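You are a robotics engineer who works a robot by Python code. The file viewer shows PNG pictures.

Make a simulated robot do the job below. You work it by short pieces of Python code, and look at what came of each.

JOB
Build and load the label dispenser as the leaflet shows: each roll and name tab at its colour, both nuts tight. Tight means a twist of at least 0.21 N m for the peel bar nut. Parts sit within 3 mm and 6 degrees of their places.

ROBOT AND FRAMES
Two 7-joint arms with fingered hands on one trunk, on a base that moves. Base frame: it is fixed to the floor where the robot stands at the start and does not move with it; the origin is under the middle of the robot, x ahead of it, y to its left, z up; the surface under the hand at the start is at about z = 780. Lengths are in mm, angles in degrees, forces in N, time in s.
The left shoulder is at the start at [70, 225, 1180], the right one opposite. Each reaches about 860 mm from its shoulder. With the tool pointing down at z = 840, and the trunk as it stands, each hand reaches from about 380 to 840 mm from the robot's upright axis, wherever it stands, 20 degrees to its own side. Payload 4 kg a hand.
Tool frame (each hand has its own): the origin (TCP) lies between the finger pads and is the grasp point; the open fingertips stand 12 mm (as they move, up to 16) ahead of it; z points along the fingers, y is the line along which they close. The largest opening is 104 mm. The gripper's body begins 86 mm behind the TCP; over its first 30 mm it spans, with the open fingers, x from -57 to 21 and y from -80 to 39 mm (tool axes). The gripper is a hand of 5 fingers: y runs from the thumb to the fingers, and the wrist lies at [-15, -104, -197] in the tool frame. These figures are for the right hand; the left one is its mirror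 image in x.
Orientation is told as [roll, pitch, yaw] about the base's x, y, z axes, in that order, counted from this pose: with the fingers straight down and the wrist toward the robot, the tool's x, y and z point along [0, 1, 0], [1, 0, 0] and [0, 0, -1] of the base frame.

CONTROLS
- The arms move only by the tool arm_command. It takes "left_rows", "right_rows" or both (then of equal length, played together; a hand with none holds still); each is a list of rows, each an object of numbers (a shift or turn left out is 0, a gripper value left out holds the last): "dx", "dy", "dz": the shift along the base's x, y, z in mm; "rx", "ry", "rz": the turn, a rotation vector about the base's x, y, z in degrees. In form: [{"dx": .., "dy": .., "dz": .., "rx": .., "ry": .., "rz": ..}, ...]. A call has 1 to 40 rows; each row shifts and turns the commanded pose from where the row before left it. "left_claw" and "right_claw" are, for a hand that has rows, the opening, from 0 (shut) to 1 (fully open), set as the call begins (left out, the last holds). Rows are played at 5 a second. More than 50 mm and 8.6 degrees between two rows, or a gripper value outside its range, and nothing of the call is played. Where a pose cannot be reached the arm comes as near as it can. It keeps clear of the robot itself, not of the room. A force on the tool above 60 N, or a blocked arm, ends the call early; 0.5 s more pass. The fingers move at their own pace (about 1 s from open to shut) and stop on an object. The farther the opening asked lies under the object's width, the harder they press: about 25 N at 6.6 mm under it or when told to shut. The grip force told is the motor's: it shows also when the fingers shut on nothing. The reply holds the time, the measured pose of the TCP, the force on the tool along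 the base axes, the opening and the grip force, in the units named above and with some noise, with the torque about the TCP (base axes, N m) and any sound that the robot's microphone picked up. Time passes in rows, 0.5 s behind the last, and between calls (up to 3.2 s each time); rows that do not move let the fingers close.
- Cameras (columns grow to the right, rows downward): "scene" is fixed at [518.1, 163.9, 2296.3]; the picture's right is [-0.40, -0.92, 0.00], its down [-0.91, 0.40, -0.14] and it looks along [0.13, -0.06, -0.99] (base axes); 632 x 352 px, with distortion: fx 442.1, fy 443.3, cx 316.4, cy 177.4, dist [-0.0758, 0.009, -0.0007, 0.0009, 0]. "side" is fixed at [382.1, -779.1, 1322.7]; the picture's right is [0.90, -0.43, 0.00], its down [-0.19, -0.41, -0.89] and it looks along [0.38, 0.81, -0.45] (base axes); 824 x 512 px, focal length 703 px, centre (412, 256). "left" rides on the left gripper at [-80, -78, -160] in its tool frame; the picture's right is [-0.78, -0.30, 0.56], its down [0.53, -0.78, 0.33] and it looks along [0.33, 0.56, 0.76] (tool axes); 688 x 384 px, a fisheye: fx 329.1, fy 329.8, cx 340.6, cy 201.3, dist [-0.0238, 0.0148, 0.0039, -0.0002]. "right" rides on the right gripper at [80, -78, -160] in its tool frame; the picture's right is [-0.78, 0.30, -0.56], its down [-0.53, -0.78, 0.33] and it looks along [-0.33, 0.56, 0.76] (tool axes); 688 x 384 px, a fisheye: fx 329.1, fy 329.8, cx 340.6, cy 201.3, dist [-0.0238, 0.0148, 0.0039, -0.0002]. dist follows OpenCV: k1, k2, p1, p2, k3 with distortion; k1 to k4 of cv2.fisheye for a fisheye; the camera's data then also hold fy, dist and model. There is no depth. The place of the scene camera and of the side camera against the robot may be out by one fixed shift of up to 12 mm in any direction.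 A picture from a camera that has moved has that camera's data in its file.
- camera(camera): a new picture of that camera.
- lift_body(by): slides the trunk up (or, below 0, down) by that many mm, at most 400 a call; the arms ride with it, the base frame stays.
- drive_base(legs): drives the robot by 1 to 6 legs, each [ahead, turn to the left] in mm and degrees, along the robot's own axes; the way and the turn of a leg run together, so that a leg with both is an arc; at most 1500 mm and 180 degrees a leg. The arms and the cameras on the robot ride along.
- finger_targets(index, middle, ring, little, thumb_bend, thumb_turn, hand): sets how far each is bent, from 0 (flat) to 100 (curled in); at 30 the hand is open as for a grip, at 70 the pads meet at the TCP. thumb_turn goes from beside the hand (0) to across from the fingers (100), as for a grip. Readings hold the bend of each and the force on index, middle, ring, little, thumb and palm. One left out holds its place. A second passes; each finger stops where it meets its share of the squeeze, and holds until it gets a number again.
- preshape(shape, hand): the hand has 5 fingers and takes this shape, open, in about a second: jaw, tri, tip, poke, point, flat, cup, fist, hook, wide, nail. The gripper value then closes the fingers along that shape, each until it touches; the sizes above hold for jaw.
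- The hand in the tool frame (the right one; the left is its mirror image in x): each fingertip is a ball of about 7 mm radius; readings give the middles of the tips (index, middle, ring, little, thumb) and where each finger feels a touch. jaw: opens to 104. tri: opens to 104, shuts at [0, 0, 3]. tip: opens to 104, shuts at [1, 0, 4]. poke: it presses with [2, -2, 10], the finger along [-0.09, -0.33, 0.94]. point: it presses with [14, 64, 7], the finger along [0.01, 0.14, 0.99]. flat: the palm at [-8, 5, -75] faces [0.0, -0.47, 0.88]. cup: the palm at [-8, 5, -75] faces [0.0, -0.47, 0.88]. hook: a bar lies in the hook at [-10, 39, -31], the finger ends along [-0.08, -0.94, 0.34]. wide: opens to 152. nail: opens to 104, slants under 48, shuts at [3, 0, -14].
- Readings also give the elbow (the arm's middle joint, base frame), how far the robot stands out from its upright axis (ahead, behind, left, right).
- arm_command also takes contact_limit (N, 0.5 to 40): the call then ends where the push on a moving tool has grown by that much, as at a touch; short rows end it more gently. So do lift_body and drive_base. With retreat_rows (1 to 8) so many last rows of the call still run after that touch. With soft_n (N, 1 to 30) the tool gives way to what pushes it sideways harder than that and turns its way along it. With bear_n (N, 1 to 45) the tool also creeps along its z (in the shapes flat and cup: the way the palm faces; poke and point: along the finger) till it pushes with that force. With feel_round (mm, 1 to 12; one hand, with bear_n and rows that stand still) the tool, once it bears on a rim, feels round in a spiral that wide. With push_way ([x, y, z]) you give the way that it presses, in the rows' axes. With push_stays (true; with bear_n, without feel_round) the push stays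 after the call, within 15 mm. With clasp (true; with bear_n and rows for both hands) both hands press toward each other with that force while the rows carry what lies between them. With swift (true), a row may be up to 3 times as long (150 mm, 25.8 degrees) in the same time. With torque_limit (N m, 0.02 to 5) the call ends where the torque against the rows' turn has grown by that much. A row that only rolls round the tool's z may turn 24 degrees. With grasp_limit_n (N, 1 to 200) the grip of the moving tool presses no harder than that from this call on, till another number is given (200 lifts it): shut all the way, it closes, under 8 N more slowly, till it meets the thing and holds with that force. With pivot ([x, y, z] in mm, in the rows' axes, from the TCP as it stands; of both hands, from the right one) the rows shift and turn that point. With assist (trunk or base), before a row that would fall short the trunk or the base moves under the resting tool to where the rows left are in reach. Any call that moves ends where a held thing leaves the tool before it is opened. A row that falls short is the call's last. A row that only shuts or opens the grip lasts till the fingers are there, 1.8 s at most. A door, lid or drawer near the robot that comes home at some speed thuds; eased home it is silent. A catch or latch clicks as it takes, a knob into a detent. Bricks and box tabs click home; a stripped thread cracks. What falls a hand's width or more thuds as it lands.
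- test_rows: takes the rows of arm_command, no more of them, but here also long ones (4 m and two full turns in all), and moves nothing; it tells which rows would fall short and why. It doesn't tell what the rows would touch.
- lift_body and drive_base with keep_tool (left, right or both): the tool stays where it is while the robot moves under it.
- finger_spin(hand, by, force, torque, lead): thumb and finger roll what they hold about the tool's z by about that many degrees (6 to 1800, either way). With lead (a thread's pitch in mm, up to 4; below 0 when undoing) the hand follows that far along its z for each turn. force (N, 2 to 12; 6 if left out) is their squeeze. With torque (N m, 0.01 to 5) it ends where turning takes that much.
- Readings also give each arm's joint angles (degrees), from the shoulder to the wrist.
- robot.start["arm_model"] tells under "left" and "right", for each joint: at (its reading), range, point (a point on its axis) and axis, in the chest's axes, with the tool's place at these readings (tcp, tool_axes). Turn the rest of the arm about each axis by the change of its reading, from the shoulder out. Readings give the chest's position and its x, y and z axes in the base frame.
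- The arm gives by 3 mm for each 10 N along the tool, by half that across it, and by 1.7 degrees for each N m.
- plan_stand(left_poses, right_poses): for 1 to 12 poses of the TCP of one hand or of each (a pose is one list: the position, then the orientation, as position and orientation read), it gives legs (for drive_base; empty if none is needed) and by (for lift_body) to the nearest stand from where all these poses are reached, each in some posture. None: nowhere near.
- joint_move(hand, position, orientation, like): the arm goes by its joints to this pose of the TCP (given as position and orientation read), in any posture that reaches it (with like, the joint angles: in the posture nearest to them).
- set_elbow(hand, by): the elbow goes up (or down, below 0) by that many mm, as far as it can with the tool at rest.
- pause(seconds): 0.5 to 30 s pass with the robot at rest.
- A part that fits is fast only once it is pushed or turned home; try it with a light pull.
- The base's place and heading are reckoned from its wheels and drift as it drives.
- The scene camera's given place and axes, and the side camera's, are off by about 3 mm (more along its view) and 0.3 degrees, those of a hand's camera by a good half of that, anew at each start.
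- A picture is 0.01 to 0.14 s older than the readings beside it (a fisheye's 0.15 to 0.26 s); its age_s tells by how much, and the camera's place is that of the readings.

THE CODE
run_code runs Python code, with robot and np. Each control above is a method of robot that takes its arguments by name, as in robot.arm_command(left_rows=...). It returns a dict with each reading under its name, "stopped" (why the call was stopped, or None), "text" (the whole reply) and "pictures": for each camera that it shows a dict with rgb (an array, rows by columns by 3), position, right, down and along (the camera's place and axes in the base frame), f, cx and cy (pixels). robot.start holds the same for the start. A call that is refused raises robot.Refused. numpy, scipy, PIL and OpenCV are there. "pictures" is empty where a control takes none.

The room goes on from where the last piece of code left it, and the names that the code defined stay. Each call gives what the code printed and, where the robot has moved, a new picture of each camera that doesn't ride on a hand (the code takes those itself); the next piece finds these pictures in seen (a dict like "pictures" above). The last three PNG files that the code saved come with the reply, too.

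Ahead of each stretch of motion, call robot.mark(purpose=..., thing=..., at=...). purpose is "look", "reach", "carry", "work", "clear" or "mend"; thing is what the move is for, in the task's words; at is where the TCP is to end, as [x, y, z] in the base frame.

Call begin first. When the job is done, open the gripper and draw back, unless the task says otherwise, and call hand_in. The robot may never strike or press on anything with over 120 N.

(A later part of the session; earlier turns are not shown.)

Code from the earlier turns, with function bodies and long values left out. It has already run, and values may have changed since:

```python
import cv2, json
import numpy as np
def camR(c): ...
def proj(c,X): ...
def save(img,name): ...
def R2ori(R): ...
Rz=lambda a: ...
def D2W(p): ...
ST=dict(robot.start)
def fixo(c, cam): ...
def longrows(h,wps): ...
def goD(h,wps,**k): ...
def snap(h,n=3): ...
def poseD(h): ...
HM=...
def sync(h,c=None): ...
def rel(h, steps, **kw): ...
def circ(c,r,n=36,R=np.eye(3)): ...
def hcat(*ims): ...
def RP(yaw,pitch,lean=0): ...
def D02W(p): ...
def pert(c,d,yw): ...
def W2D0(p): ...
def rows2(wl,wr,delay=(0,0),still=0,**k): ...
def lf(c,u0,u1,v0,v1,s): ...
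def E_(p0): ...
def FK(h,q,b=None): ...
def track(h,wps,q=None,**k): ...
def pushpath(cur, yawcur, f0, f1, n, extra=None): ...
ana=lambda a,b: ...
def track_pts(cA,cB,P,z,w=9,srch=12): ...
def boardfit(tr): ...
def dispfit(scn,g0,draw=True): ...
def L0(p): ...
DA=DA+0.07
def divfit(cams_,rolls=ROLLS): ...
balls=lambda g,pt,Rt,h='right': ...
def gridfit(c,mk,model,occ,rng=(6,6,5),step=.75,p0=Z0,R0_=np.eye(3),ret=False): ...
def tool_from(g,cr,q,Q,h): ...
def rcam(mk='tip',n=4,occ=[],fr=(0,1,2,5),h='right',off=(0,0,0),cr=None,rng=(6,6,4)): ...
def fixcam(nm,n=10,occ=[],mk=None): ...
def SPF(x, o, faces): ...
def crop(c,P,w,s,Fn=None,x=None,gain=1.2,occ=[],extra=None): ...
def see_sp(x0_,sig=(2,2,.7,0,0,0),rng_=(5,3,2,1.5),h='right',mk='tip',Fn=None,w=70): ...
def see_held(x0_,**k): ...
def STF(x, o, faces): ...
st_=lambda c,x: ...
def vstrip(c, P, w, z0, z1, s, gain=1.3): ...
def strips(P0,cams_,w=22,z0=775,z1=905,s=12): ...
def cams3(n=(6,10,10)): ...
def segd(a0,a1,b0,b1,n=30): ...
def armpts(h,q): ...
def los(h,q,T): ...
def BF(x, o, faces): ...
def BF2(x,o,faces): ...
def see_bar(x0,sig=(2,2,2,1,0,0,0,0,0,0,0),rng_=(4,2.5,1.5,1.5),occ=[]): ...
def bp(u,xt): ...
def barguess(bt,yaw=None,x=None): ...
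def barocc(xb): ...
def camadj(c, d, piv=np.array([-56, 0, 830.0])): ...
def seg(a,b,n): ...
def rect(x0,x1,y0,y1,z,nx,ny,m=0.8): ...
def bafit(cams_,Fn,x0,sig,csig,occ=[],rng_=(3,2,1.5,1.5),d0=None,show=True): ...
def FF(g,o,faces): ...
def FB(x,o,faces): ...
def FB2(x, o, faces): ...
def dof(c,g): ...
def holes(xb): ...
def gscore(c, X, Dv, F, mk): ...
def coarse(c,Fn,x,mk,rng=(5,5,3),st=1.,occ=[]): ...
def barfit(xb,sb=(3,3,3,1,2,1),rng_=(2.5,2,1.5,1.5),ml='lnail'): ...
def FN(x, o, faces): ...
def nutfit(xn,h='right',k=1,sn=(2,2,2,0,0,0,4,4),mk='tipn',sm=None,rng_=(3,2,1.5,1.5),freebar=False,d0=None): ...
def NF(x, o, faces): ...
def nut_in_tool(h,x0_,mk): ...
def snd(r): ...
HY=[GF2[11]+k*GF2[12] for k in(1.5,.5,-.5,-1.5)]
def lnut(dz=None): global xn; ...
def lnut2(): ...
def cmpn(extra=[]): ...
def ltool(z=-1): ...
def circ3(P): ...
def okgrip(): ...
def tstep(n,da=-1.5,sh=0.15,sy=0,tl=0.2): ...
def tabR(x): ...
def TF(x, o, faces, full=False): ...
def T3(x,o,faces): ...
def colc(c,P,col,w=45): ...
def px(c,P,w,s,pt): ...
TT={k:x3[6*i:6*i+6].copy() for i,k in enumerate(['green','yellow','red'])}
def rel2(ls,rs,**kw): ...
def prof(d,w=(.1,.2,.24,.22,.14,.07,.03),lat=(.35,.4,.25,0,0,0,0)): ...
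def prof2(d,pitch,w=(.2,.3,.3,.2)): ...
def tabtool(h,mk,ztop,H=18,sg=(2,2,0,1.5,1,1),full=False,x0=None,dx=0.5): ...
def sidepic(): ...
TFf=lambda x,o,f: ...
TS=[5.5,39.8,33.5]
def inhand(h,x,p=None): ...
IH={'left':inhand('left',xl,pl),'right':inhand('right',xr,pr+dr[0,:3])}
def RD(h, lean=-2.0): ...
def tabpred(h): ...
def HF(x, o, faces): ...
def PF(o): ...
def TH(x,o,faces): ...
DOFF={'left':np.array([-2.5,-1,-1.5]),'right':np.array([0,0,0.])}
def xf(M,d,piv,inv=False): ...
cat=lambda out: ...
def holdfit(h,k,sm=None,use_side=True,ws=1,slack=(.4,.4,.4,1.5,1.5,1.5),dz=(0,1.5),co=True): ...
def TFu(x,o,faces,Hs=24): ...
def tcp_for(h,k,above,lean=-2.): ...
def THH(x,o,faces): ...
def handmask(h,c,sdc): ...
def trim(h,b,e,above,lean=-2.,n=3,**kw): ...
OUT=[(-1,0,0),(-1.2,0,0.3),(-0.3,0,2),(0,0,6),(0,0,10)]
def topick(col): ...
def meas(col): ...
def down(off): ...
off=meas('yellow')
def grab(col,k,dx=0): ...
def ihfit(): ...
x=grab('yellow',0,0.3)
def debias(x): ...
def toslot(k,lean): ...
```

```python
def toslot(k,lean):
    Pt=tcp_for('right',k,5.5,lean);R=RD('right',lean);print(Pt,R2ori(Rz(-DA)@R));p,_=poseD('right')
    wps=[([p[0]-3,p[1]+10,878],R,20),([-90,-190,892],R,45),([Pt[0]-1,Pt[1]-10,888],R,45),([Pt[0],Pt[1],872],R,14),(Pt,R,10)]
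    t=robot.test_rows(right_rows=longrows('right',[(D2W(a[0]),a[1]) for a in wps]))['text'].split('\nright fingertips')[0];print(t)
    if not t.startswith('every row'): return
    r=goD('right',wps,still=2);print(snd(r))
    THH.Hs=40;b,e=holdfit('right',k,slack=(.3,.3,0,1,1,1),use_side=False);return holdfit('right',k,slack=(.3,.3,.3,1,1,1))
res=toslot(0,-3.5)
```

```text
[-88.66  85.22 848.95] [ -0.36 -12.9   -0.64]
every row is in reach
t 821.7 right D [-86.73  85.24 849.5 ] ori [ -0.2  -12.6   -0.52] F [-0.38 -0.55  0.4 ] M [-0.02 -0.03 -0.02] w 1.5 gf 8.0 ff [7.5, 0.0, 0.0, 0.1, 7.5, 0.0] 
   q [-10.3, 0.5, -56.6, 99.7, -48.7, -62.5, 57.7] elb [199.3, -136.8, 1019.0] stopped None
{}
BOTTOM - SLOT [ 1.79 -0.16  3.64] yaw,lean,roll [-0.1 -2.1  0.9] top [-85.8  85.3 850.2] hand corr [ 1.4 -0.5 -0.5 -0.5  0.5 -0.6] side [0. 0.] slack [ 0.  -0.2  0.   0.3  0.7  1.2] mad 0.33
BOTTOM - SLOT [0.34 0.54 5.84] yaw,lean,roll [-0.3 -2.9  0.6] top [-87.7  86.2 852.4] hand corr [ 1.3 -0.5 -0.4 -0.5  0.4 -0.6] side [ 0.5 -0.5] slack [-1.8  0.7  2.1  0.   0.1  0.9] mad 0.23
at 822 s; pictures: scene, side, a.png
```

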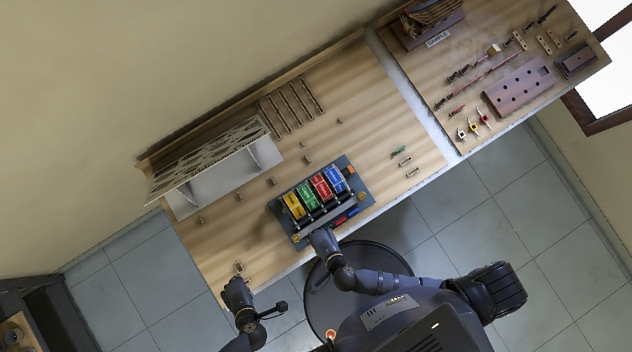

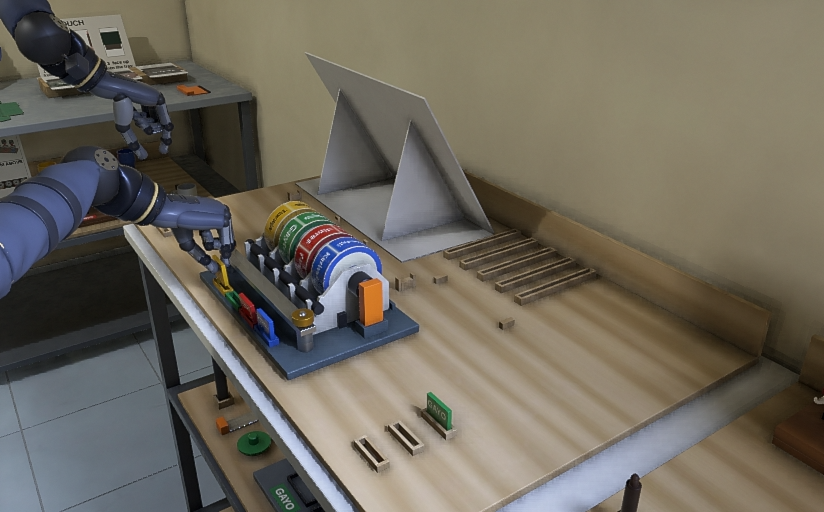

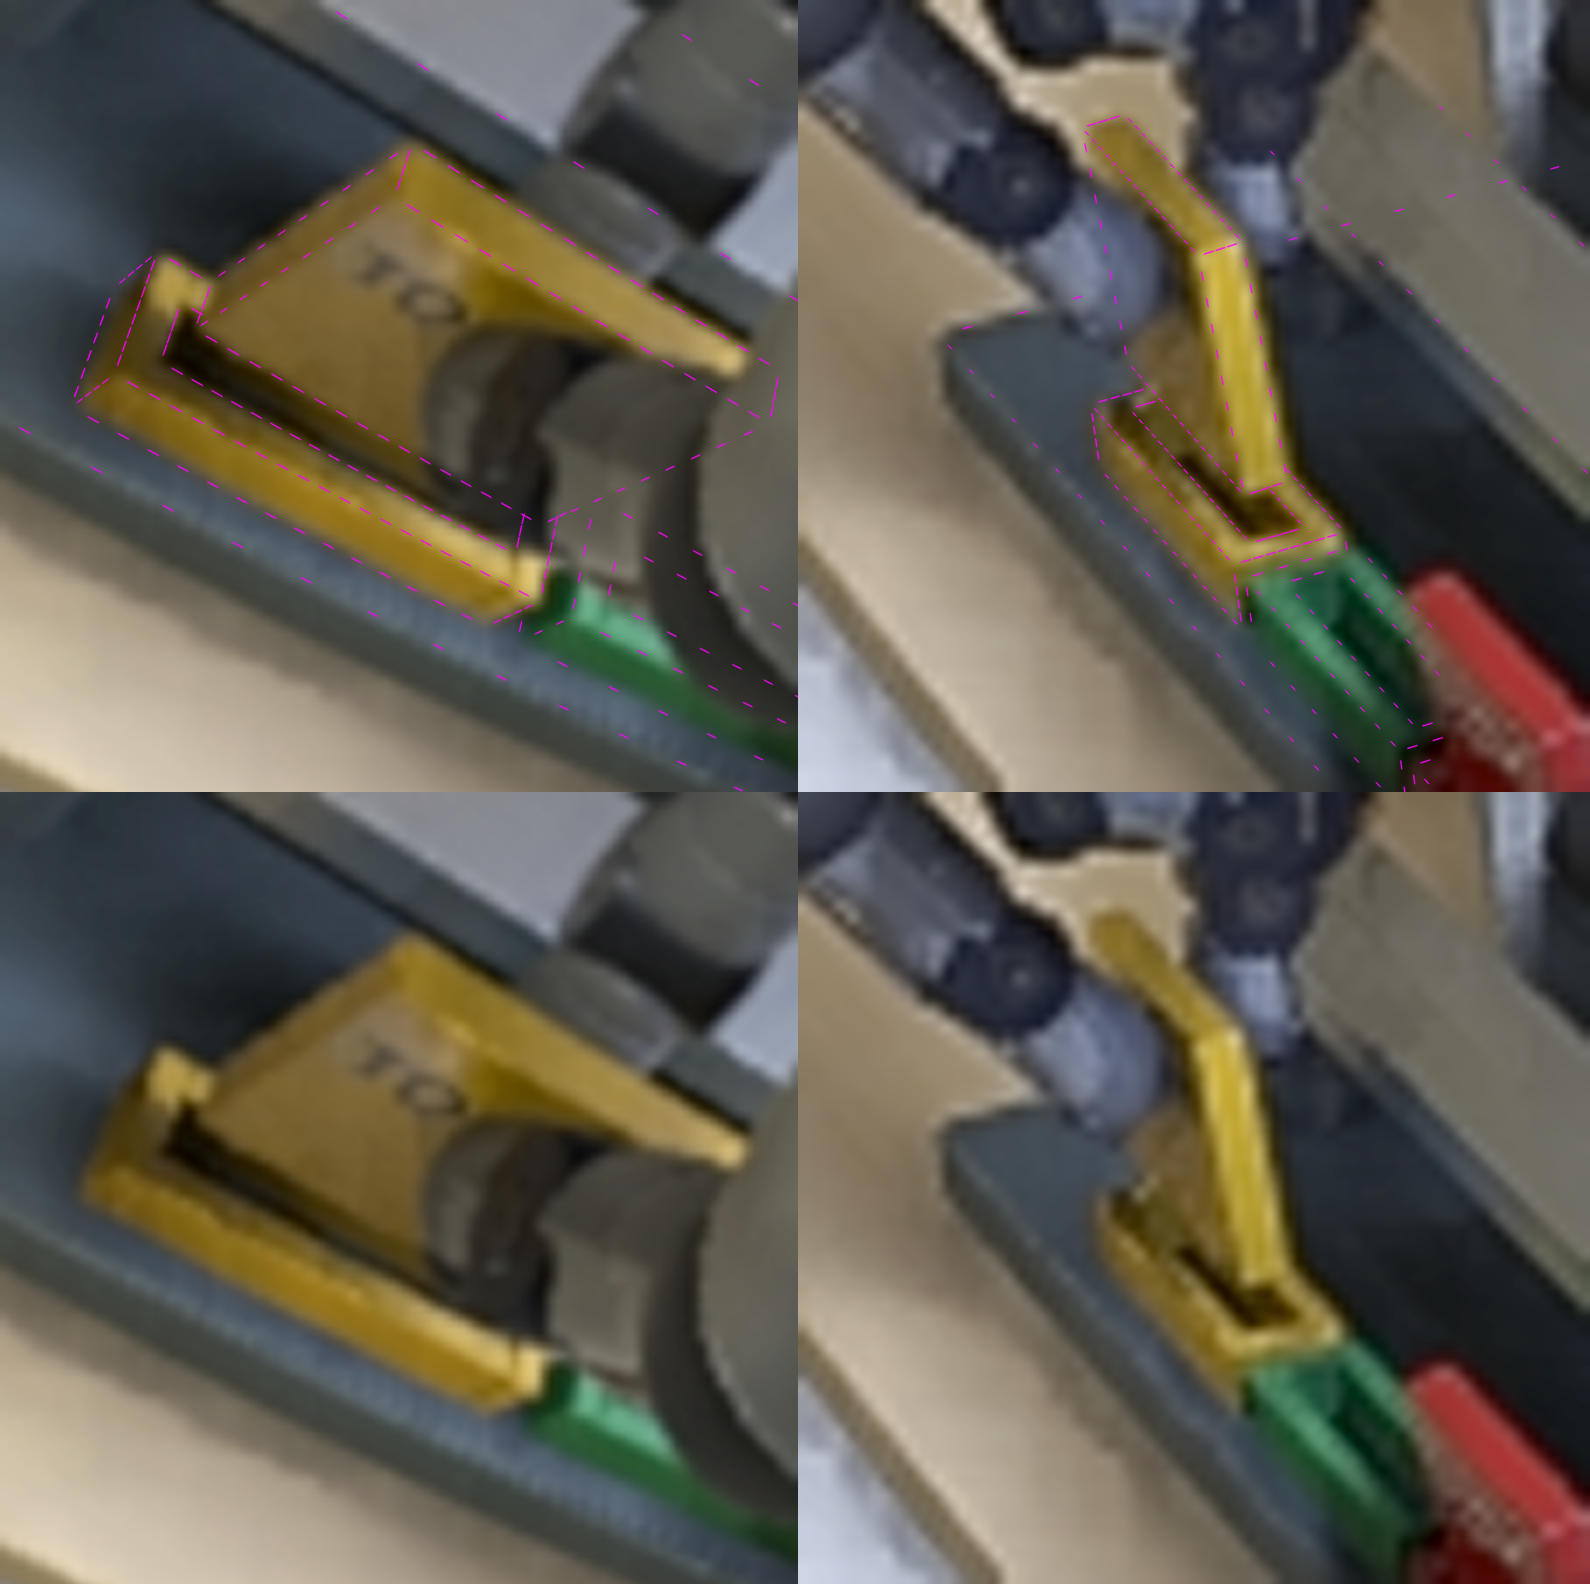

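```python
IH['right']=inhand('right',holdfit.x[:9]);DOFF['right']=np.array([1.0,-0.5,-0.4])
r=rel('right',[(-0.1,-0.2,-2),(-0.1,-0.2,-2),(0,0,0)])
THH.Hs=26;b,e=holdfit('right',0,slack=(0,)*6)
def insert(k,b):
    r=rel('right',[(-b[0]*.4,-b[1]*.4,-1)]+[(0,0,-1.2)]*8+[(0,0,-1)]*2+[(0,0,0)],contact_limit=2.5);print(snd(r),r.get('right_touch'))
    THH.Hs=21;return holdfit('right',k,slack=(0,)*6)
if max(abs(b[0]),abs(b[1]))<0.7: b,e=insert(0,b)
```

```text
t 822.4 right D [-88.61  83.39 845.4 ] ori [ -0.2  -12.6   -0.52] F [0.63 0.82 0.2 ] M [-0.03  0.02  0.  ] w 1.5 gf 8.3 ff [7.5, 0.1, 0.0, 0.1, 7.6, 0.1] 
   q [-10.4, 0.6, -56.6, 99.3, -48.8, -62.2, 58.0] elb [202.4, -134.9, 1021.8] stopped None
BOTTOM - SLOT [0.24 0.56 4.52] yaw,lean,roll [-0.4 -3.7  0.6] top [-88.3  86.2 851. ] hand corr [ 0.2 -0.9 -0.2 -0.5 -0.5 -0.6] side [ 0.5 -0.5] slack [0. 0. 0. 0. 0. 0.] mad 0.24
t 825.0 right D [-87.92  84.71 835.  ] ori [ -0.1  -12.7   -0.52] F [ 0.76 -1.02  1.2 ] M [-0.01 -0.01 -0.02] w 1.2 gf 7.7 ff [7.9, 0.1, 0.0, 0.0, 7.0, 0.0] 
   q [-10.3, 0.4, -56.5, 96.8, -49.9, -60.6, 59.9] elb [201.2, -136.3, 1017.9] stopped None
{} [[0.9, 3.5, 3.1], None, None, None, [-0.2, -1.7, 3.9]]
BOTTOM - SLOT [ 0.09  1.37 -8.3 ] yaw,lean,roll [-0.4 -3.6  0.7] top [-88.3  86.9 838.2] hand corr [ 0.8 -2.1 -0.8 -0.4 -0.3 -0.6] side [ 0.6 -0.5] slack [0. 0. 0. 0. 0. 0.] mad 0.26
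at 825 s; pictures: scene, side, a.png
```

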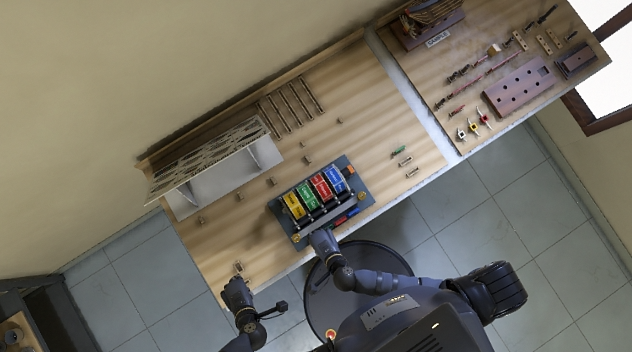

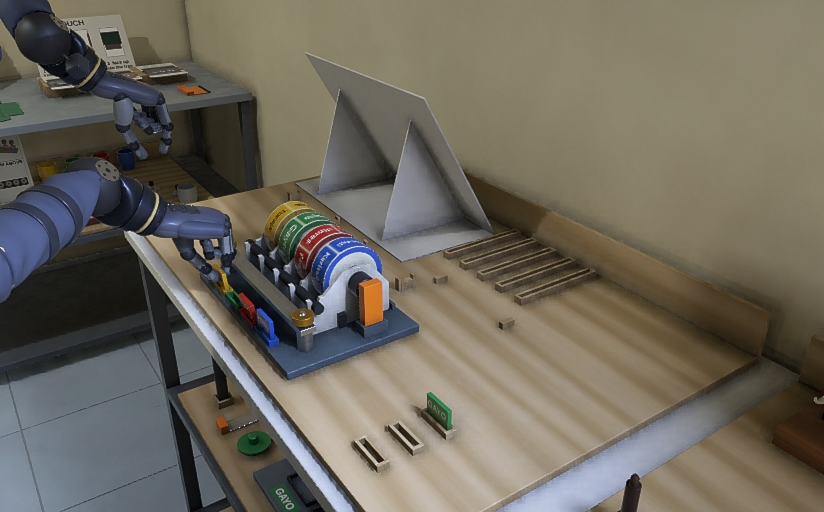

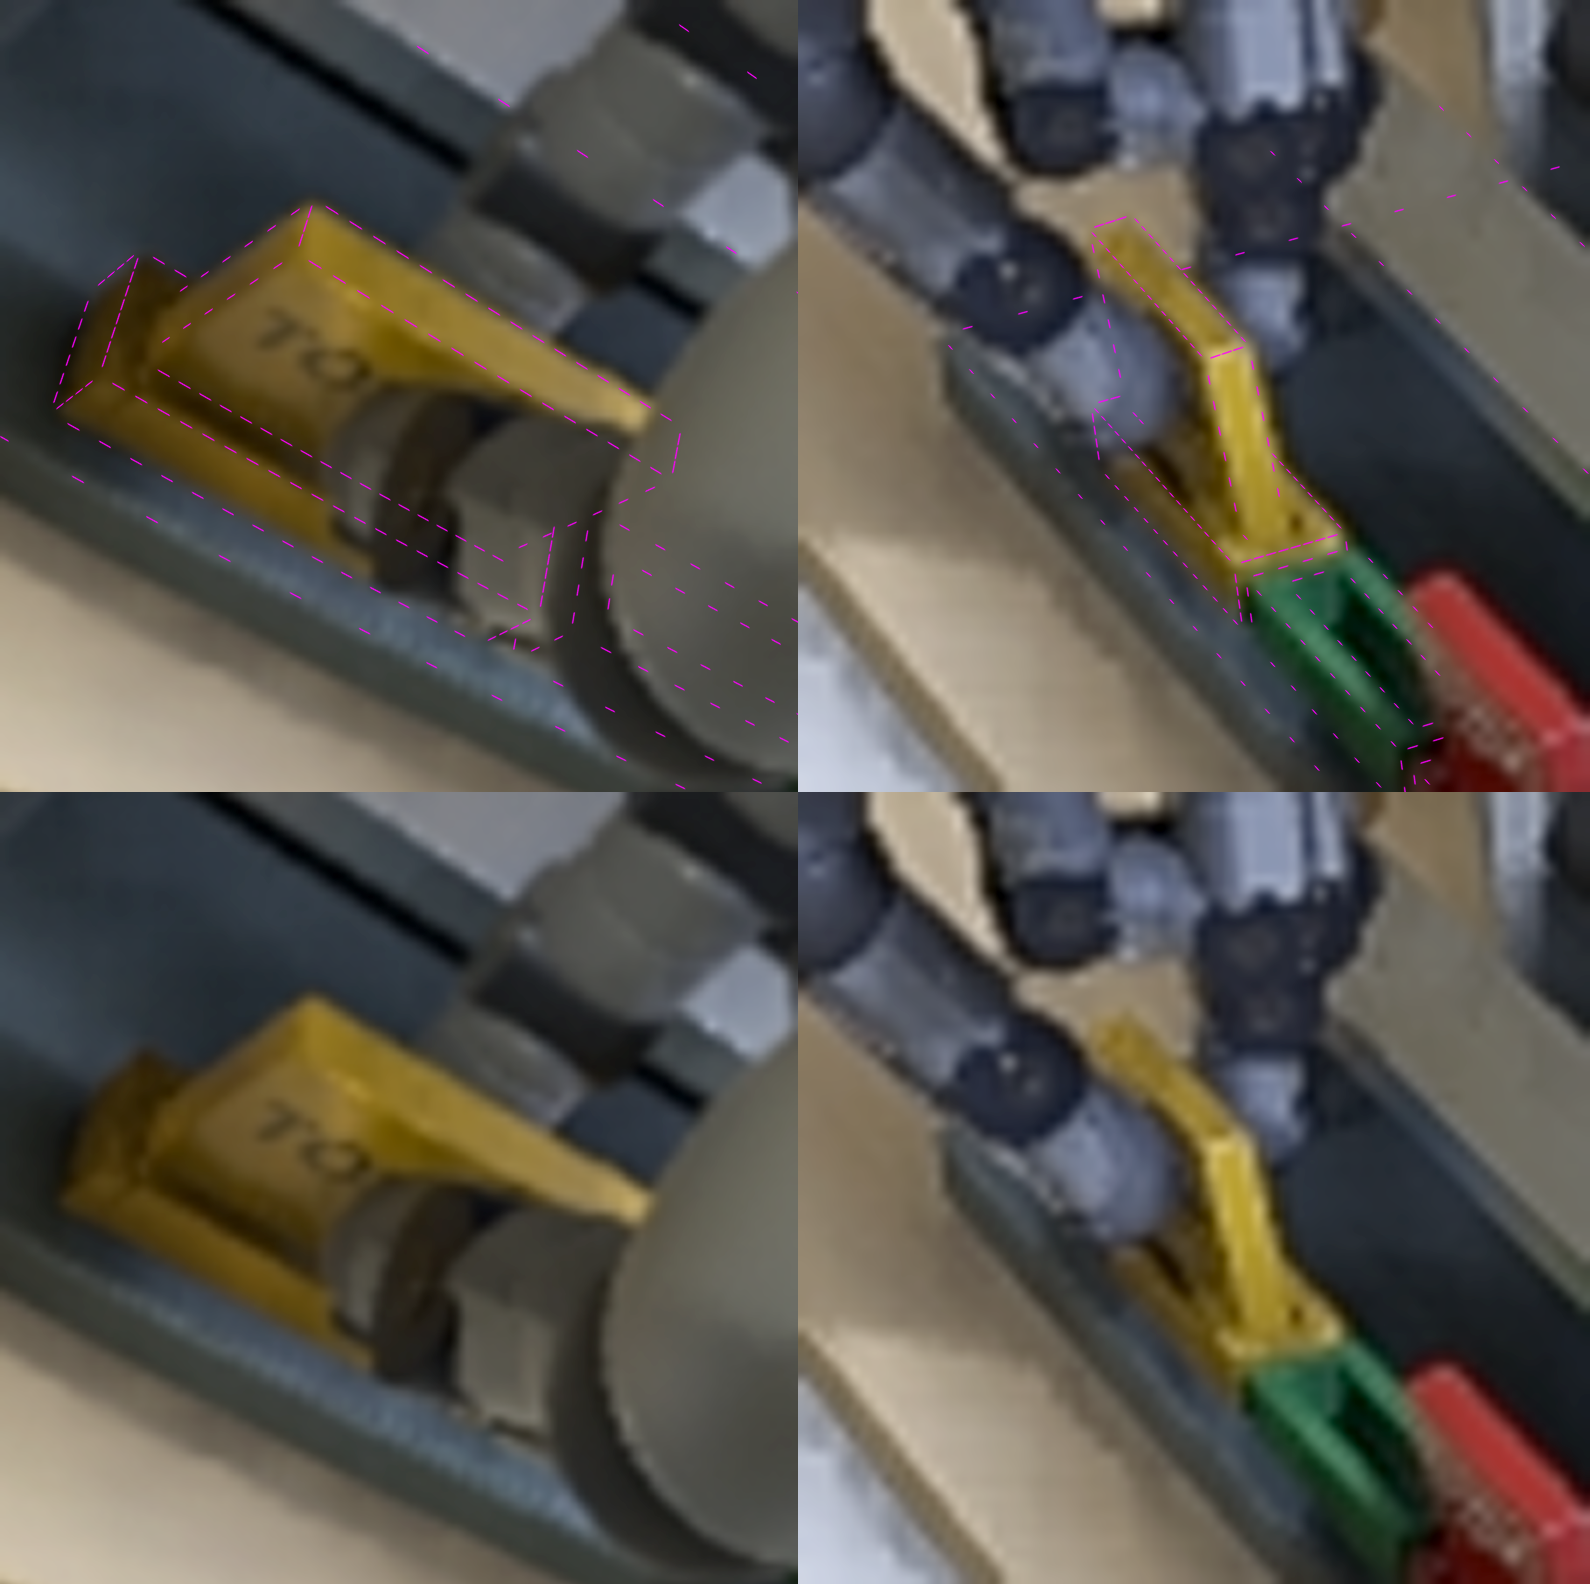

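```python
r=rel('right',[(0.1,-0.3,-0.8),(0,0,-0.7),(0,0,0)],contact_limit=2);print(snd(r))
PLACED=[3,2,0]
robot.mark(purpose='clear',thing='yellow name tab',at=D2W([-90,85,880]).tolist())
r=rel('right',OUT,claw=0.17);print(snd(r))
def topick(col):
    T=TT[col];robot.mark(purpose='reach',thing=col+' name tab',at=D2W([T[0]-.3,-324.3,820]).tolist());p,R=poseD('right')
    r=goD('right',[([p[0],p[1]-6,885],None,22),([-85,-170,892],RP(0,13),45),([T[0]-4,-316,874],RP(0,13),40),([T[0]-.3,-324.5,840],RP(0,13),14)],claw=0.22,still=2);print(snd(r))
    return meas(col)
off=topick('green')
```

```text
t 826.2 right D [-88.06  84.42 834.6 ] ori [ -0.1  -12.7   -0.42] F [ 0.35 -0.35  1.  ] M [ 0.03 -0.   -0.01] w 1.2 gf 8.3 ff [8.2, 0.1, 0.0, 0.1, 7.4, 0.0] 
   q [-10.3, 0.4, -56.4, 96.9, -49.7, -60.6, 59.9] elb [201.2, -136.3, 1017.9] stopped stopped in row 3 (right hand): the force on the tool changed by as much as was asked; the commanded pose now lies on the row's line, as far along as the tool got
{}
t 827.7 right D [-89.89  86.41 853.  ] ori [ -0.1  -12.7   -0.42] F [ 0.06 -0.31 -0.3 ] M [ 0.01 -0.   -0.01] w 19.0 gf 0.0 ff [0.1, 0.0, 0.0, 0.0, 0.0, 0.1] 
   q [-11.0, 0.3, -56.5, 100.4, -49.0, -62.7, 57.0] elb [198.0, -133.2, 1019.9] stopped None
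{}
t 831.4 right D [  10.81 -325.71  839.3 ] ori [ -0.2  -12.7   -0.02] F [0.01 0.1  0.  ] M [ 0.01 -0.    0.04] w 22.9 gf 0.0 ff [0.0, 0.1, 0.1, 0.0, 0.0, 0.0] 
   q [0.0, 50.7, -33.6, 97.7, 6.2, -27.3, 47.7] elb [268.2, -397.9, 1130.6] stopped None
{}
pfit [  10.5  -325.24  821.8     0.05   -0.53   -0.49    5.5    39.8    18.  ] n [53] mad 0.22
TCP [   8.59 -325.61  839.07] D off [  1.91   0.37 -17.27]
at 831 s; pictures: scene, side, a.png
```

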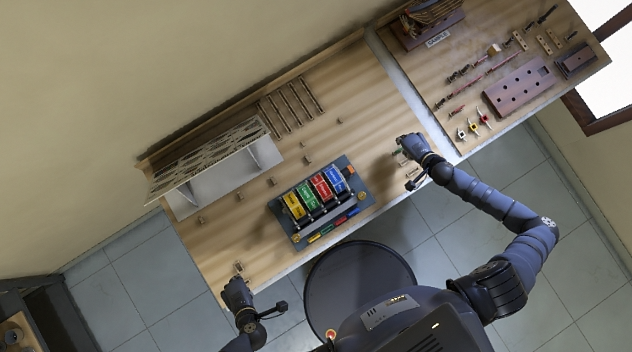

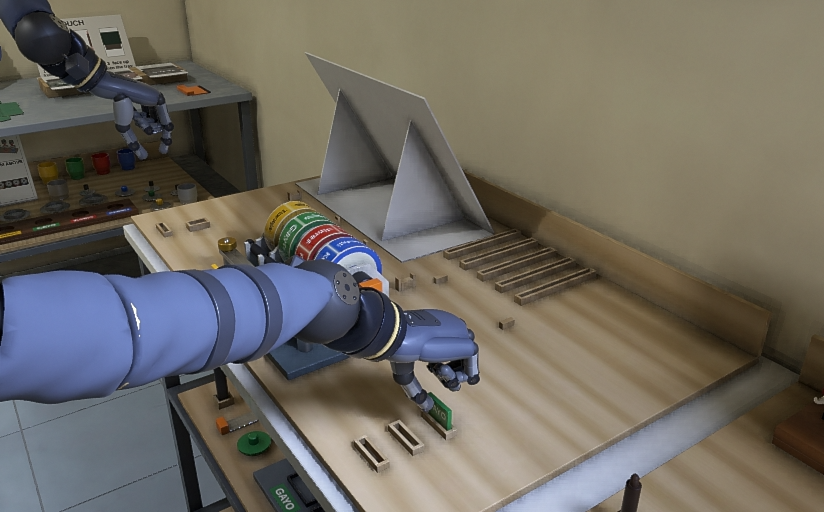

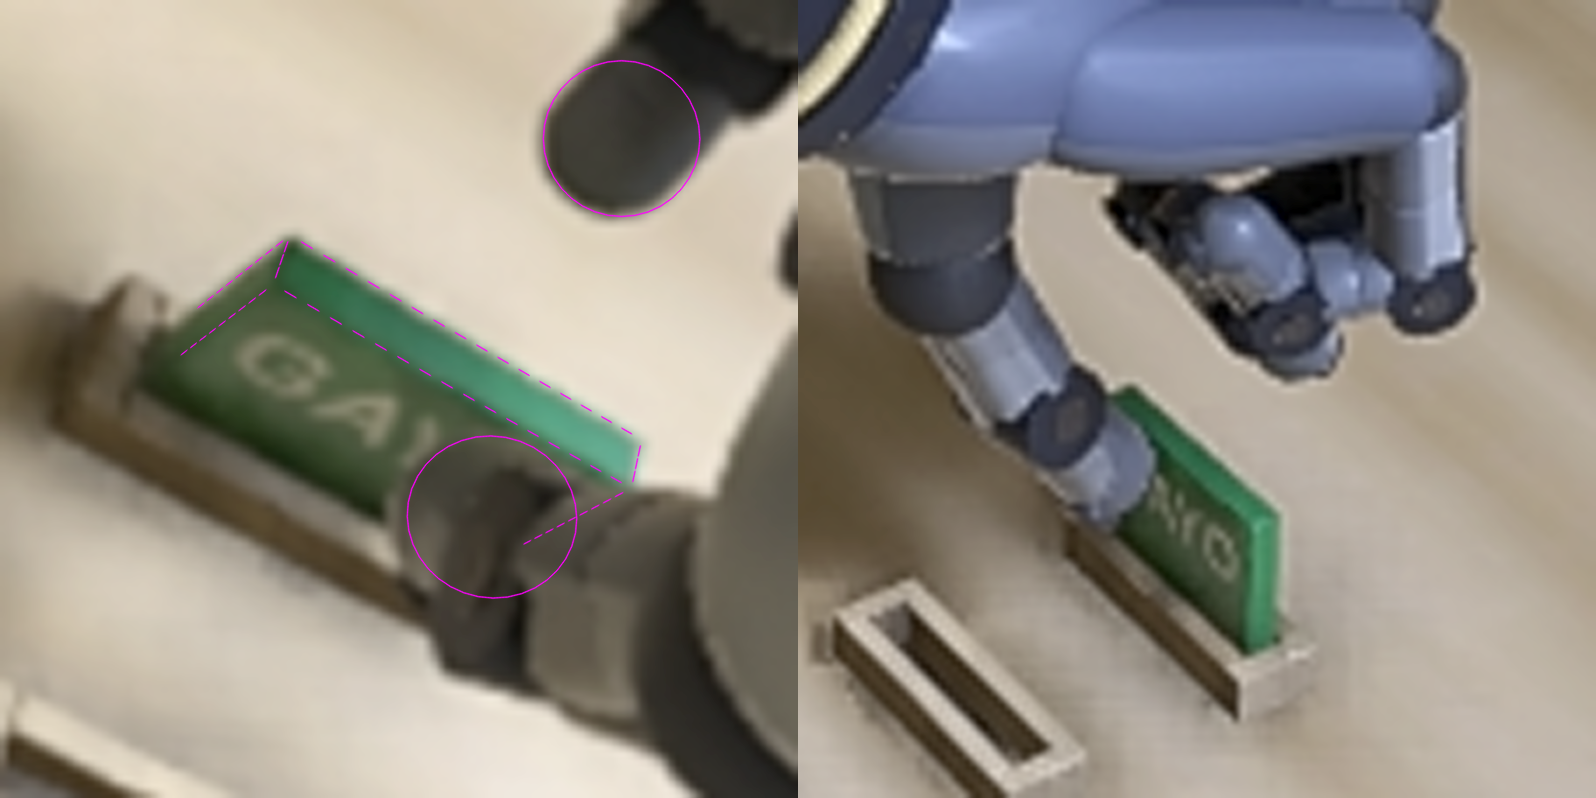

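```python
down(off+[-0.3,0,0]);off=meas('green')
if abs(off[0]-2.6)<1.5 and abs(off[1]-.6)<2 and abs(off[2]-2.7)<2: x=grab('green',1,float(np.clip((off[0]-2.7)*.6,-.8,.8)))
```

```text
t 833.1 right D [   9.08 -325.05  820.8 ] ori [ -0.2  -12.7   -0.02] F [0.14 0.28 0.6 ] M [ 0.02 -0.01  0.02] w 22.9 gf 0.0 ff [0.0, 0.0, 0.1, 0.1, 0.0, 0.0] 
   q [0.0, 48.2, -33.8, 93.6, 4.7, -24.6, 47.1] elb [267.1, -389.0, 1116.6] stopped None
{}
pfit [   9.77 -324.51  821.8    -0.69   -0.77   -0.48    5.5    39.8    18.  ] n [52] mad 0.15
TCP [   7.89 -325.36  818.12] D off [1.88 0.85 3.68]
t 835.5 right D [   8.46 -324.46  819.3 ] ori [ -0.2  -12.7   -0.02] F [ 0.21  0.78 -0.6 ] M [-0.01 -0.02 -0.03] w 3.8 gf 8.5 ff [6.8, 0.0, 0.0, 0.0, 7.4, 0.0] 
   q [-0.1, 48.1, -33.8, 93.6, 4.6, -24.7, 47.1] elb [267.1, -389.0, 1116.6] stopped None
{} [-0.69, -0.15, -0.28] [0.6, 8.5, 4.3] [-0.5, -7.2, 2.8]
t 837.2 right D [   9.31 -325.59  855.7 ] ori [ -0.2  -12.7   -0.02] F [-0.52  0.58  0.7 ] M [-0.   -0.02  0.02] w 3.8 gf 8.0 ff [6.9, 0.0, 0.0, 0.0, 6.9, 0.1] 
   q [0.2, 52.7, -33.7, 100.4, 7.2, -29.0, 48.6] elb [269.8, -401.4, 1141.5] stopped None
{}
ba [   8.44 -325.22  860.19    3.47   -4.24   -1.14    5.5    39.8    33.5 ] n [59, 39] mad 0.12 
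 cams [[-1.21, 0.45, 0.0, 0.0, 0.0, 0.0], [0.0, 0.0, 0.0, 0.0, 0.0, 0.0]]
D off [1.14 1.27 5.51] tool [ 1.24  2.33 -5.13]
at 837 s; pictures: scene, side, a.png
```

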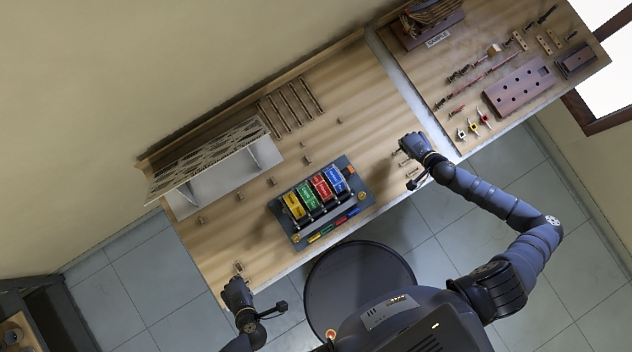

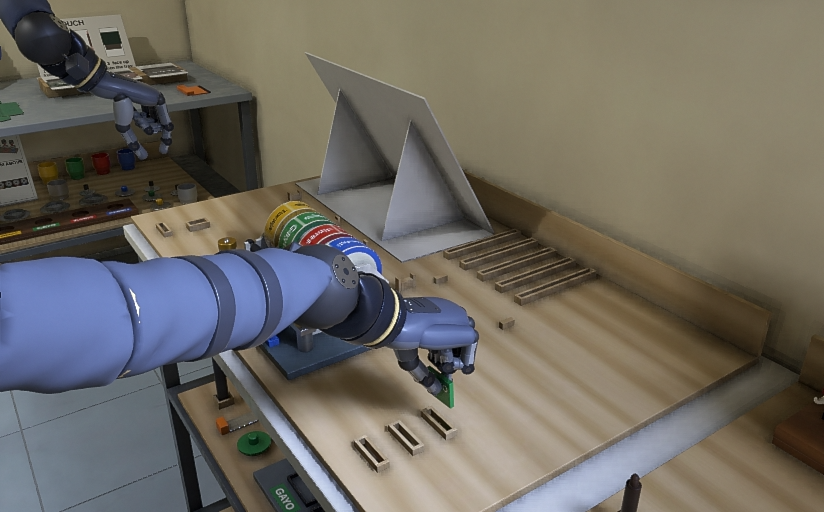

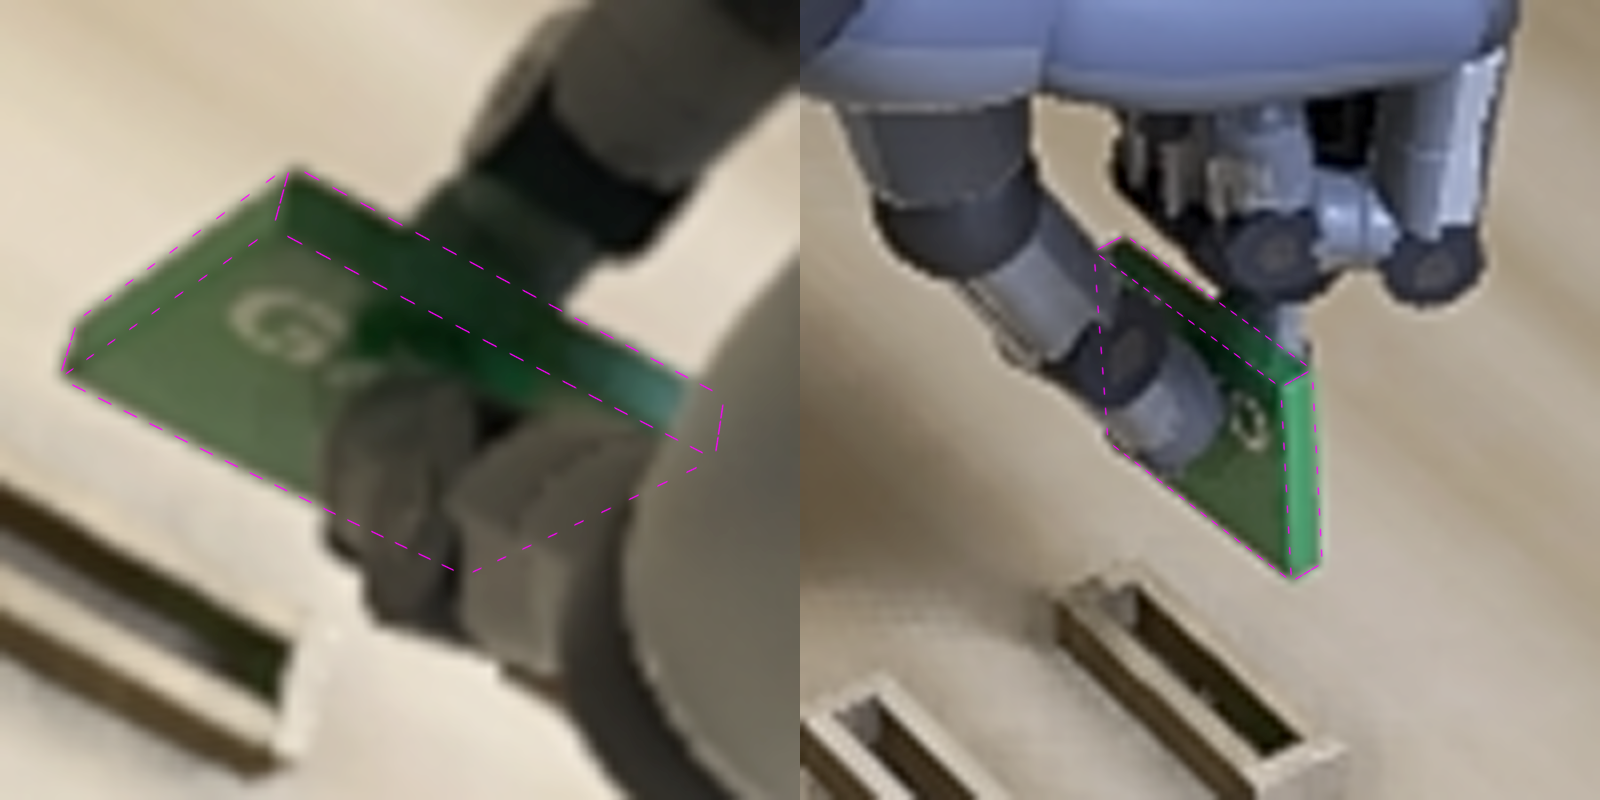

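```python
x_=x.copy();x_[5]+=0.4;debias(x_);DOFF['right']=np.array([-0.5,-0.5,-0.3]);res=toslot(1,-4.2)
```

```text
[-89.08  32.39 846.62] [ -1.   -11.97  -2.84]
every row is in reach
t 840.7 right D [-88.43  32.13 848.4 ] ori [ -1.   -12.2   -2.72] F [ 0.14 -0.42 -0.6 ] M [-0.01  0.03 -0.02] w 3.9 gf 8.1 ff [6.5, 0.1, 0.1, 0.0, 6.5, 0.1] 
   q [-11.8, 6.3, -53.1, 105.4, -45.7, -62.8, 56.8] elb [195.7, -168.9, 1021.3] stopped None
{}
BOTTOM - SLOT [-2.    1.25  6.93] yaw,lean,roll [-1.3 -3.1  0.7] top [-90.2  34.3 853.5] hand corr [-1.5 -0.6  1.1 -0.8  0.2 -0.8] side [0. 0.] slack [-0.   0.   0.  -0.7  1.3  1.5] mad 0.33
BOTTOM - SLOT [-1.66  1.09  6.69] yaw,lean,roll [-1.3 -2.9  0.6] top [-89.7  34.2 853.2] hand corr [-1.2 -0.7  0.9 -0.8  0.5 -0.7] side [ 0.5 -0.2] slack [ 0.1 -0.1 -0.1 -0.7  1.2  1.4] mad 0.27
at 841 s; pictures: scene, side, a.png
```

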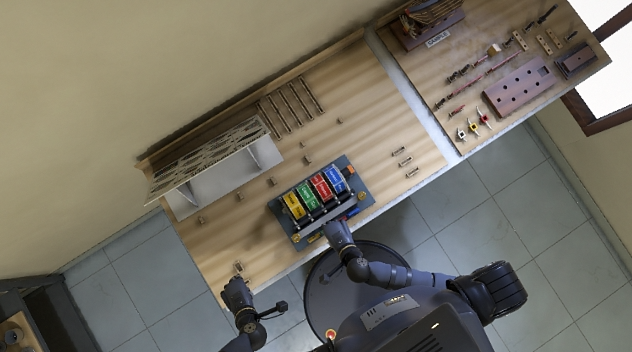

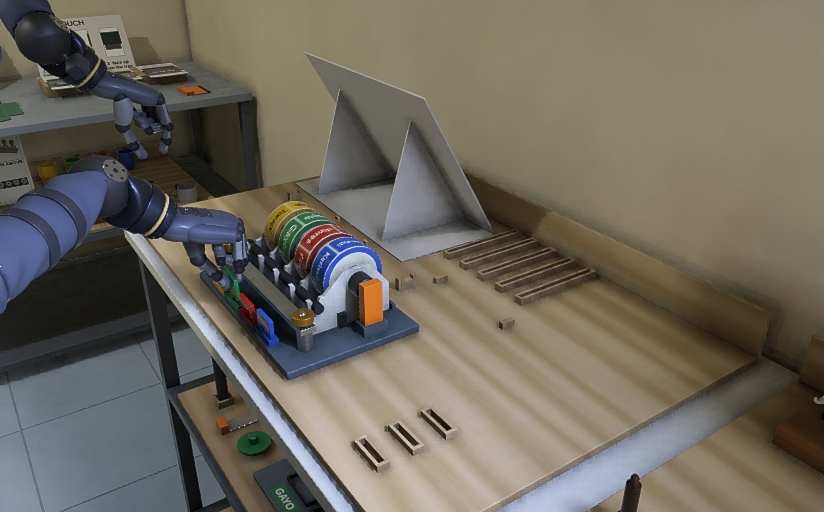

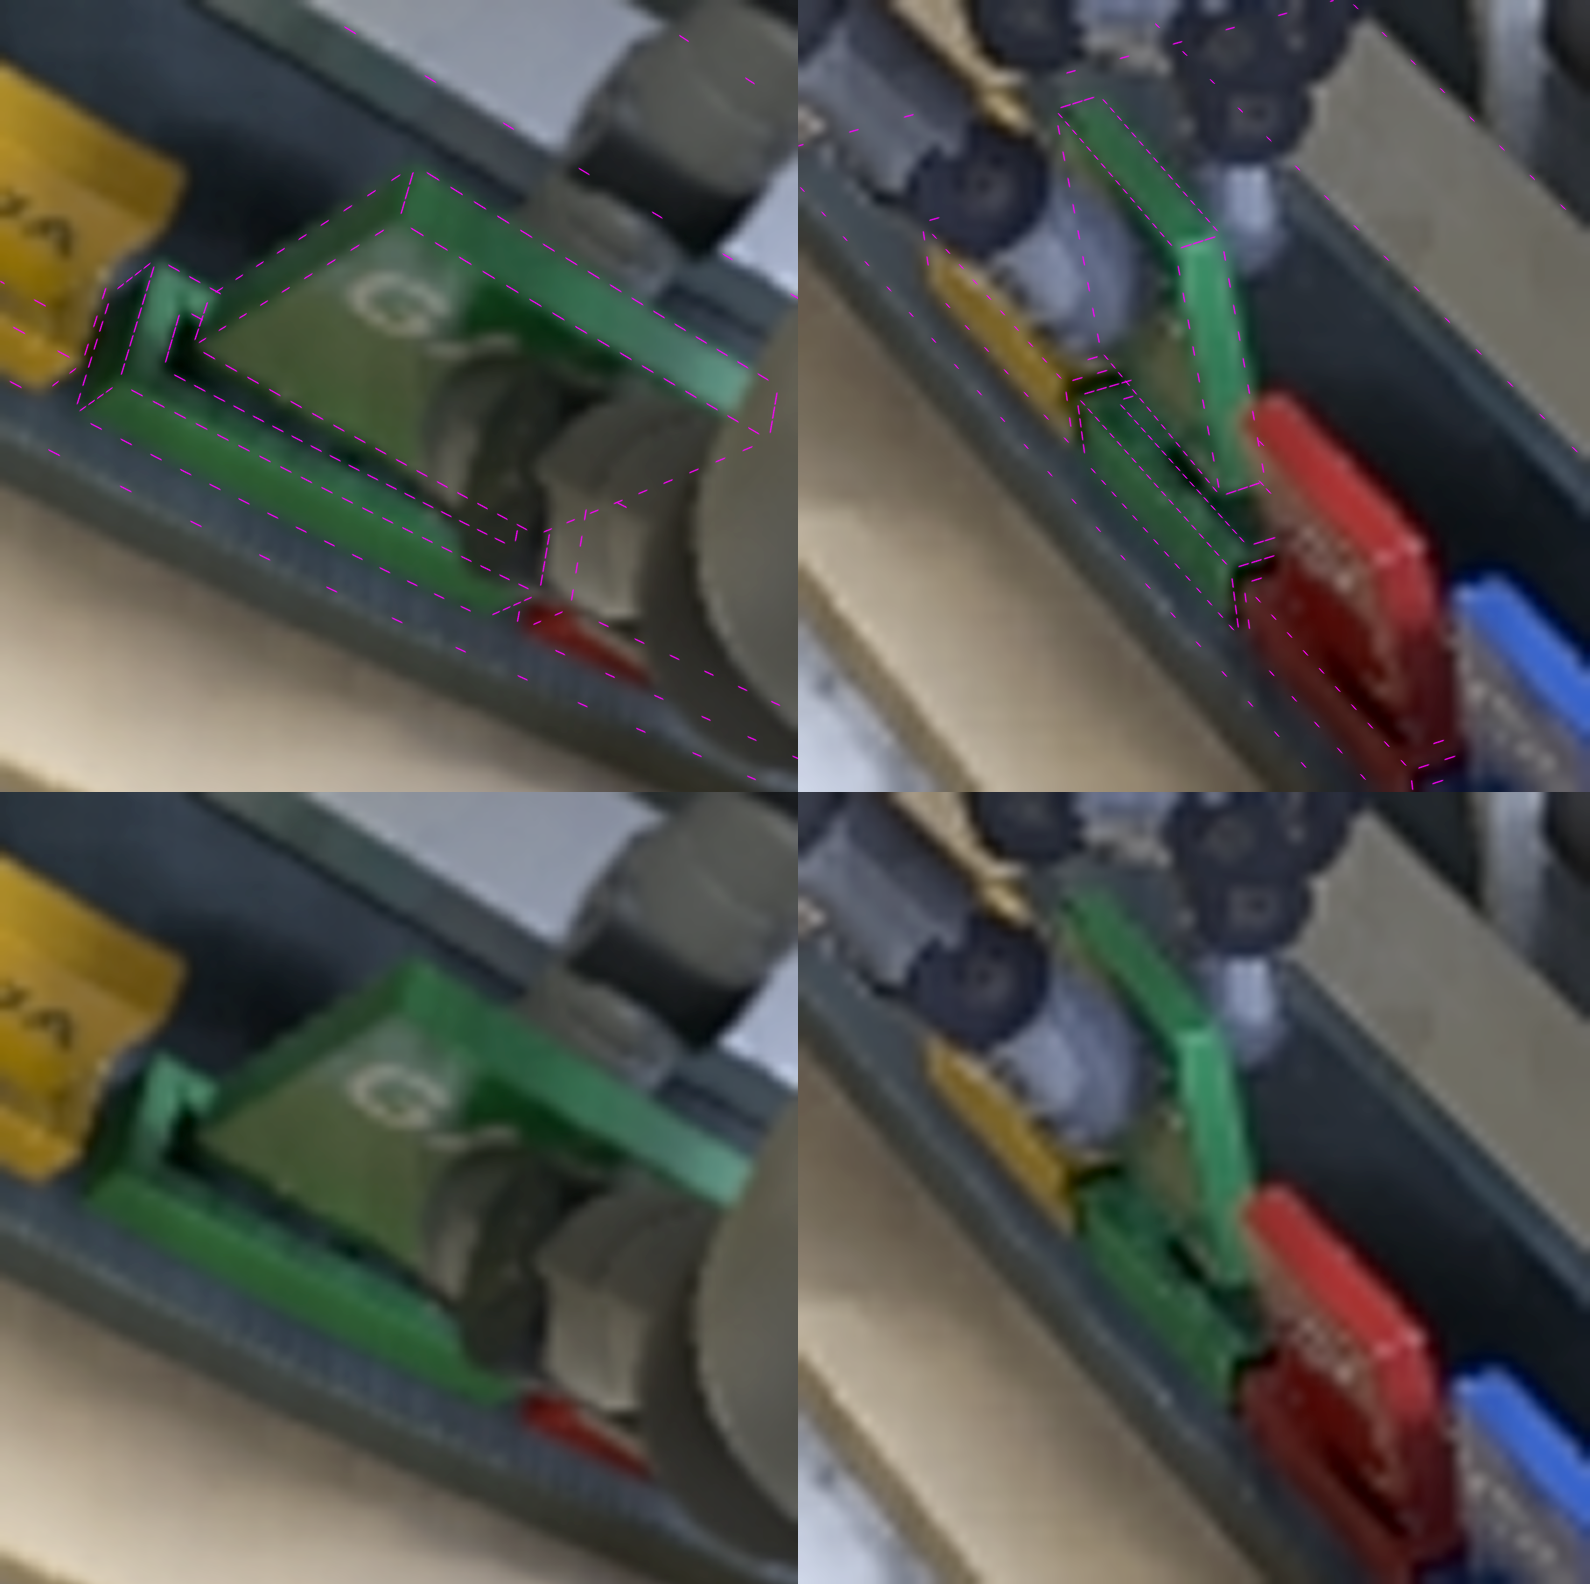

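```python
IH['right']=inhand('right',holdfit.x[:9]);DOFF['right']=np.array([-1.0,-0.7,0.7])
r=trim('right',np.array([-0.9,0.9,6.7]),np.array([-1.2,-2.9,0.4]),3.0,lean=-3.3)
THH.Hs=26;b,e=holdfit('right',1,slack=(0,)*6)
if abs(b[0])<0.65 and -0.4<b[1]<0.9: b,e=insert(1,b)
```

```text
t 841.8 right D [-88.08  31.77 844.2 ] ori [ -1.3  -12.7   -1.92] F [-0.33 -0.15 -0.4 ] M [-0.03 -0.02  0.  ] w 3.9 gf 7.9 ff [6.6, 0.0, 0.1, 0.0, 6.5, 0.0] 
   q [-11.1, 7.3, -54.0, 104.9, -45.7, -62.3, 57.7] elb [198.9, -177.1, 1018.9] stopped None
BOTTOM - SLOT [-1.24  0.32  3.26] yaw,lean,roll [-0.5 -3.8  0.3] top [-89.8  33.6 849.8] hand corr [-0.5 -0.6  0.5 -0.9 -0.  -0.8] side [ 0.6 -0.2] slack [0. 0. 0. 0. 0. 0.] mad 0.25
at 842 s; pictures: scene, side, a.png
```

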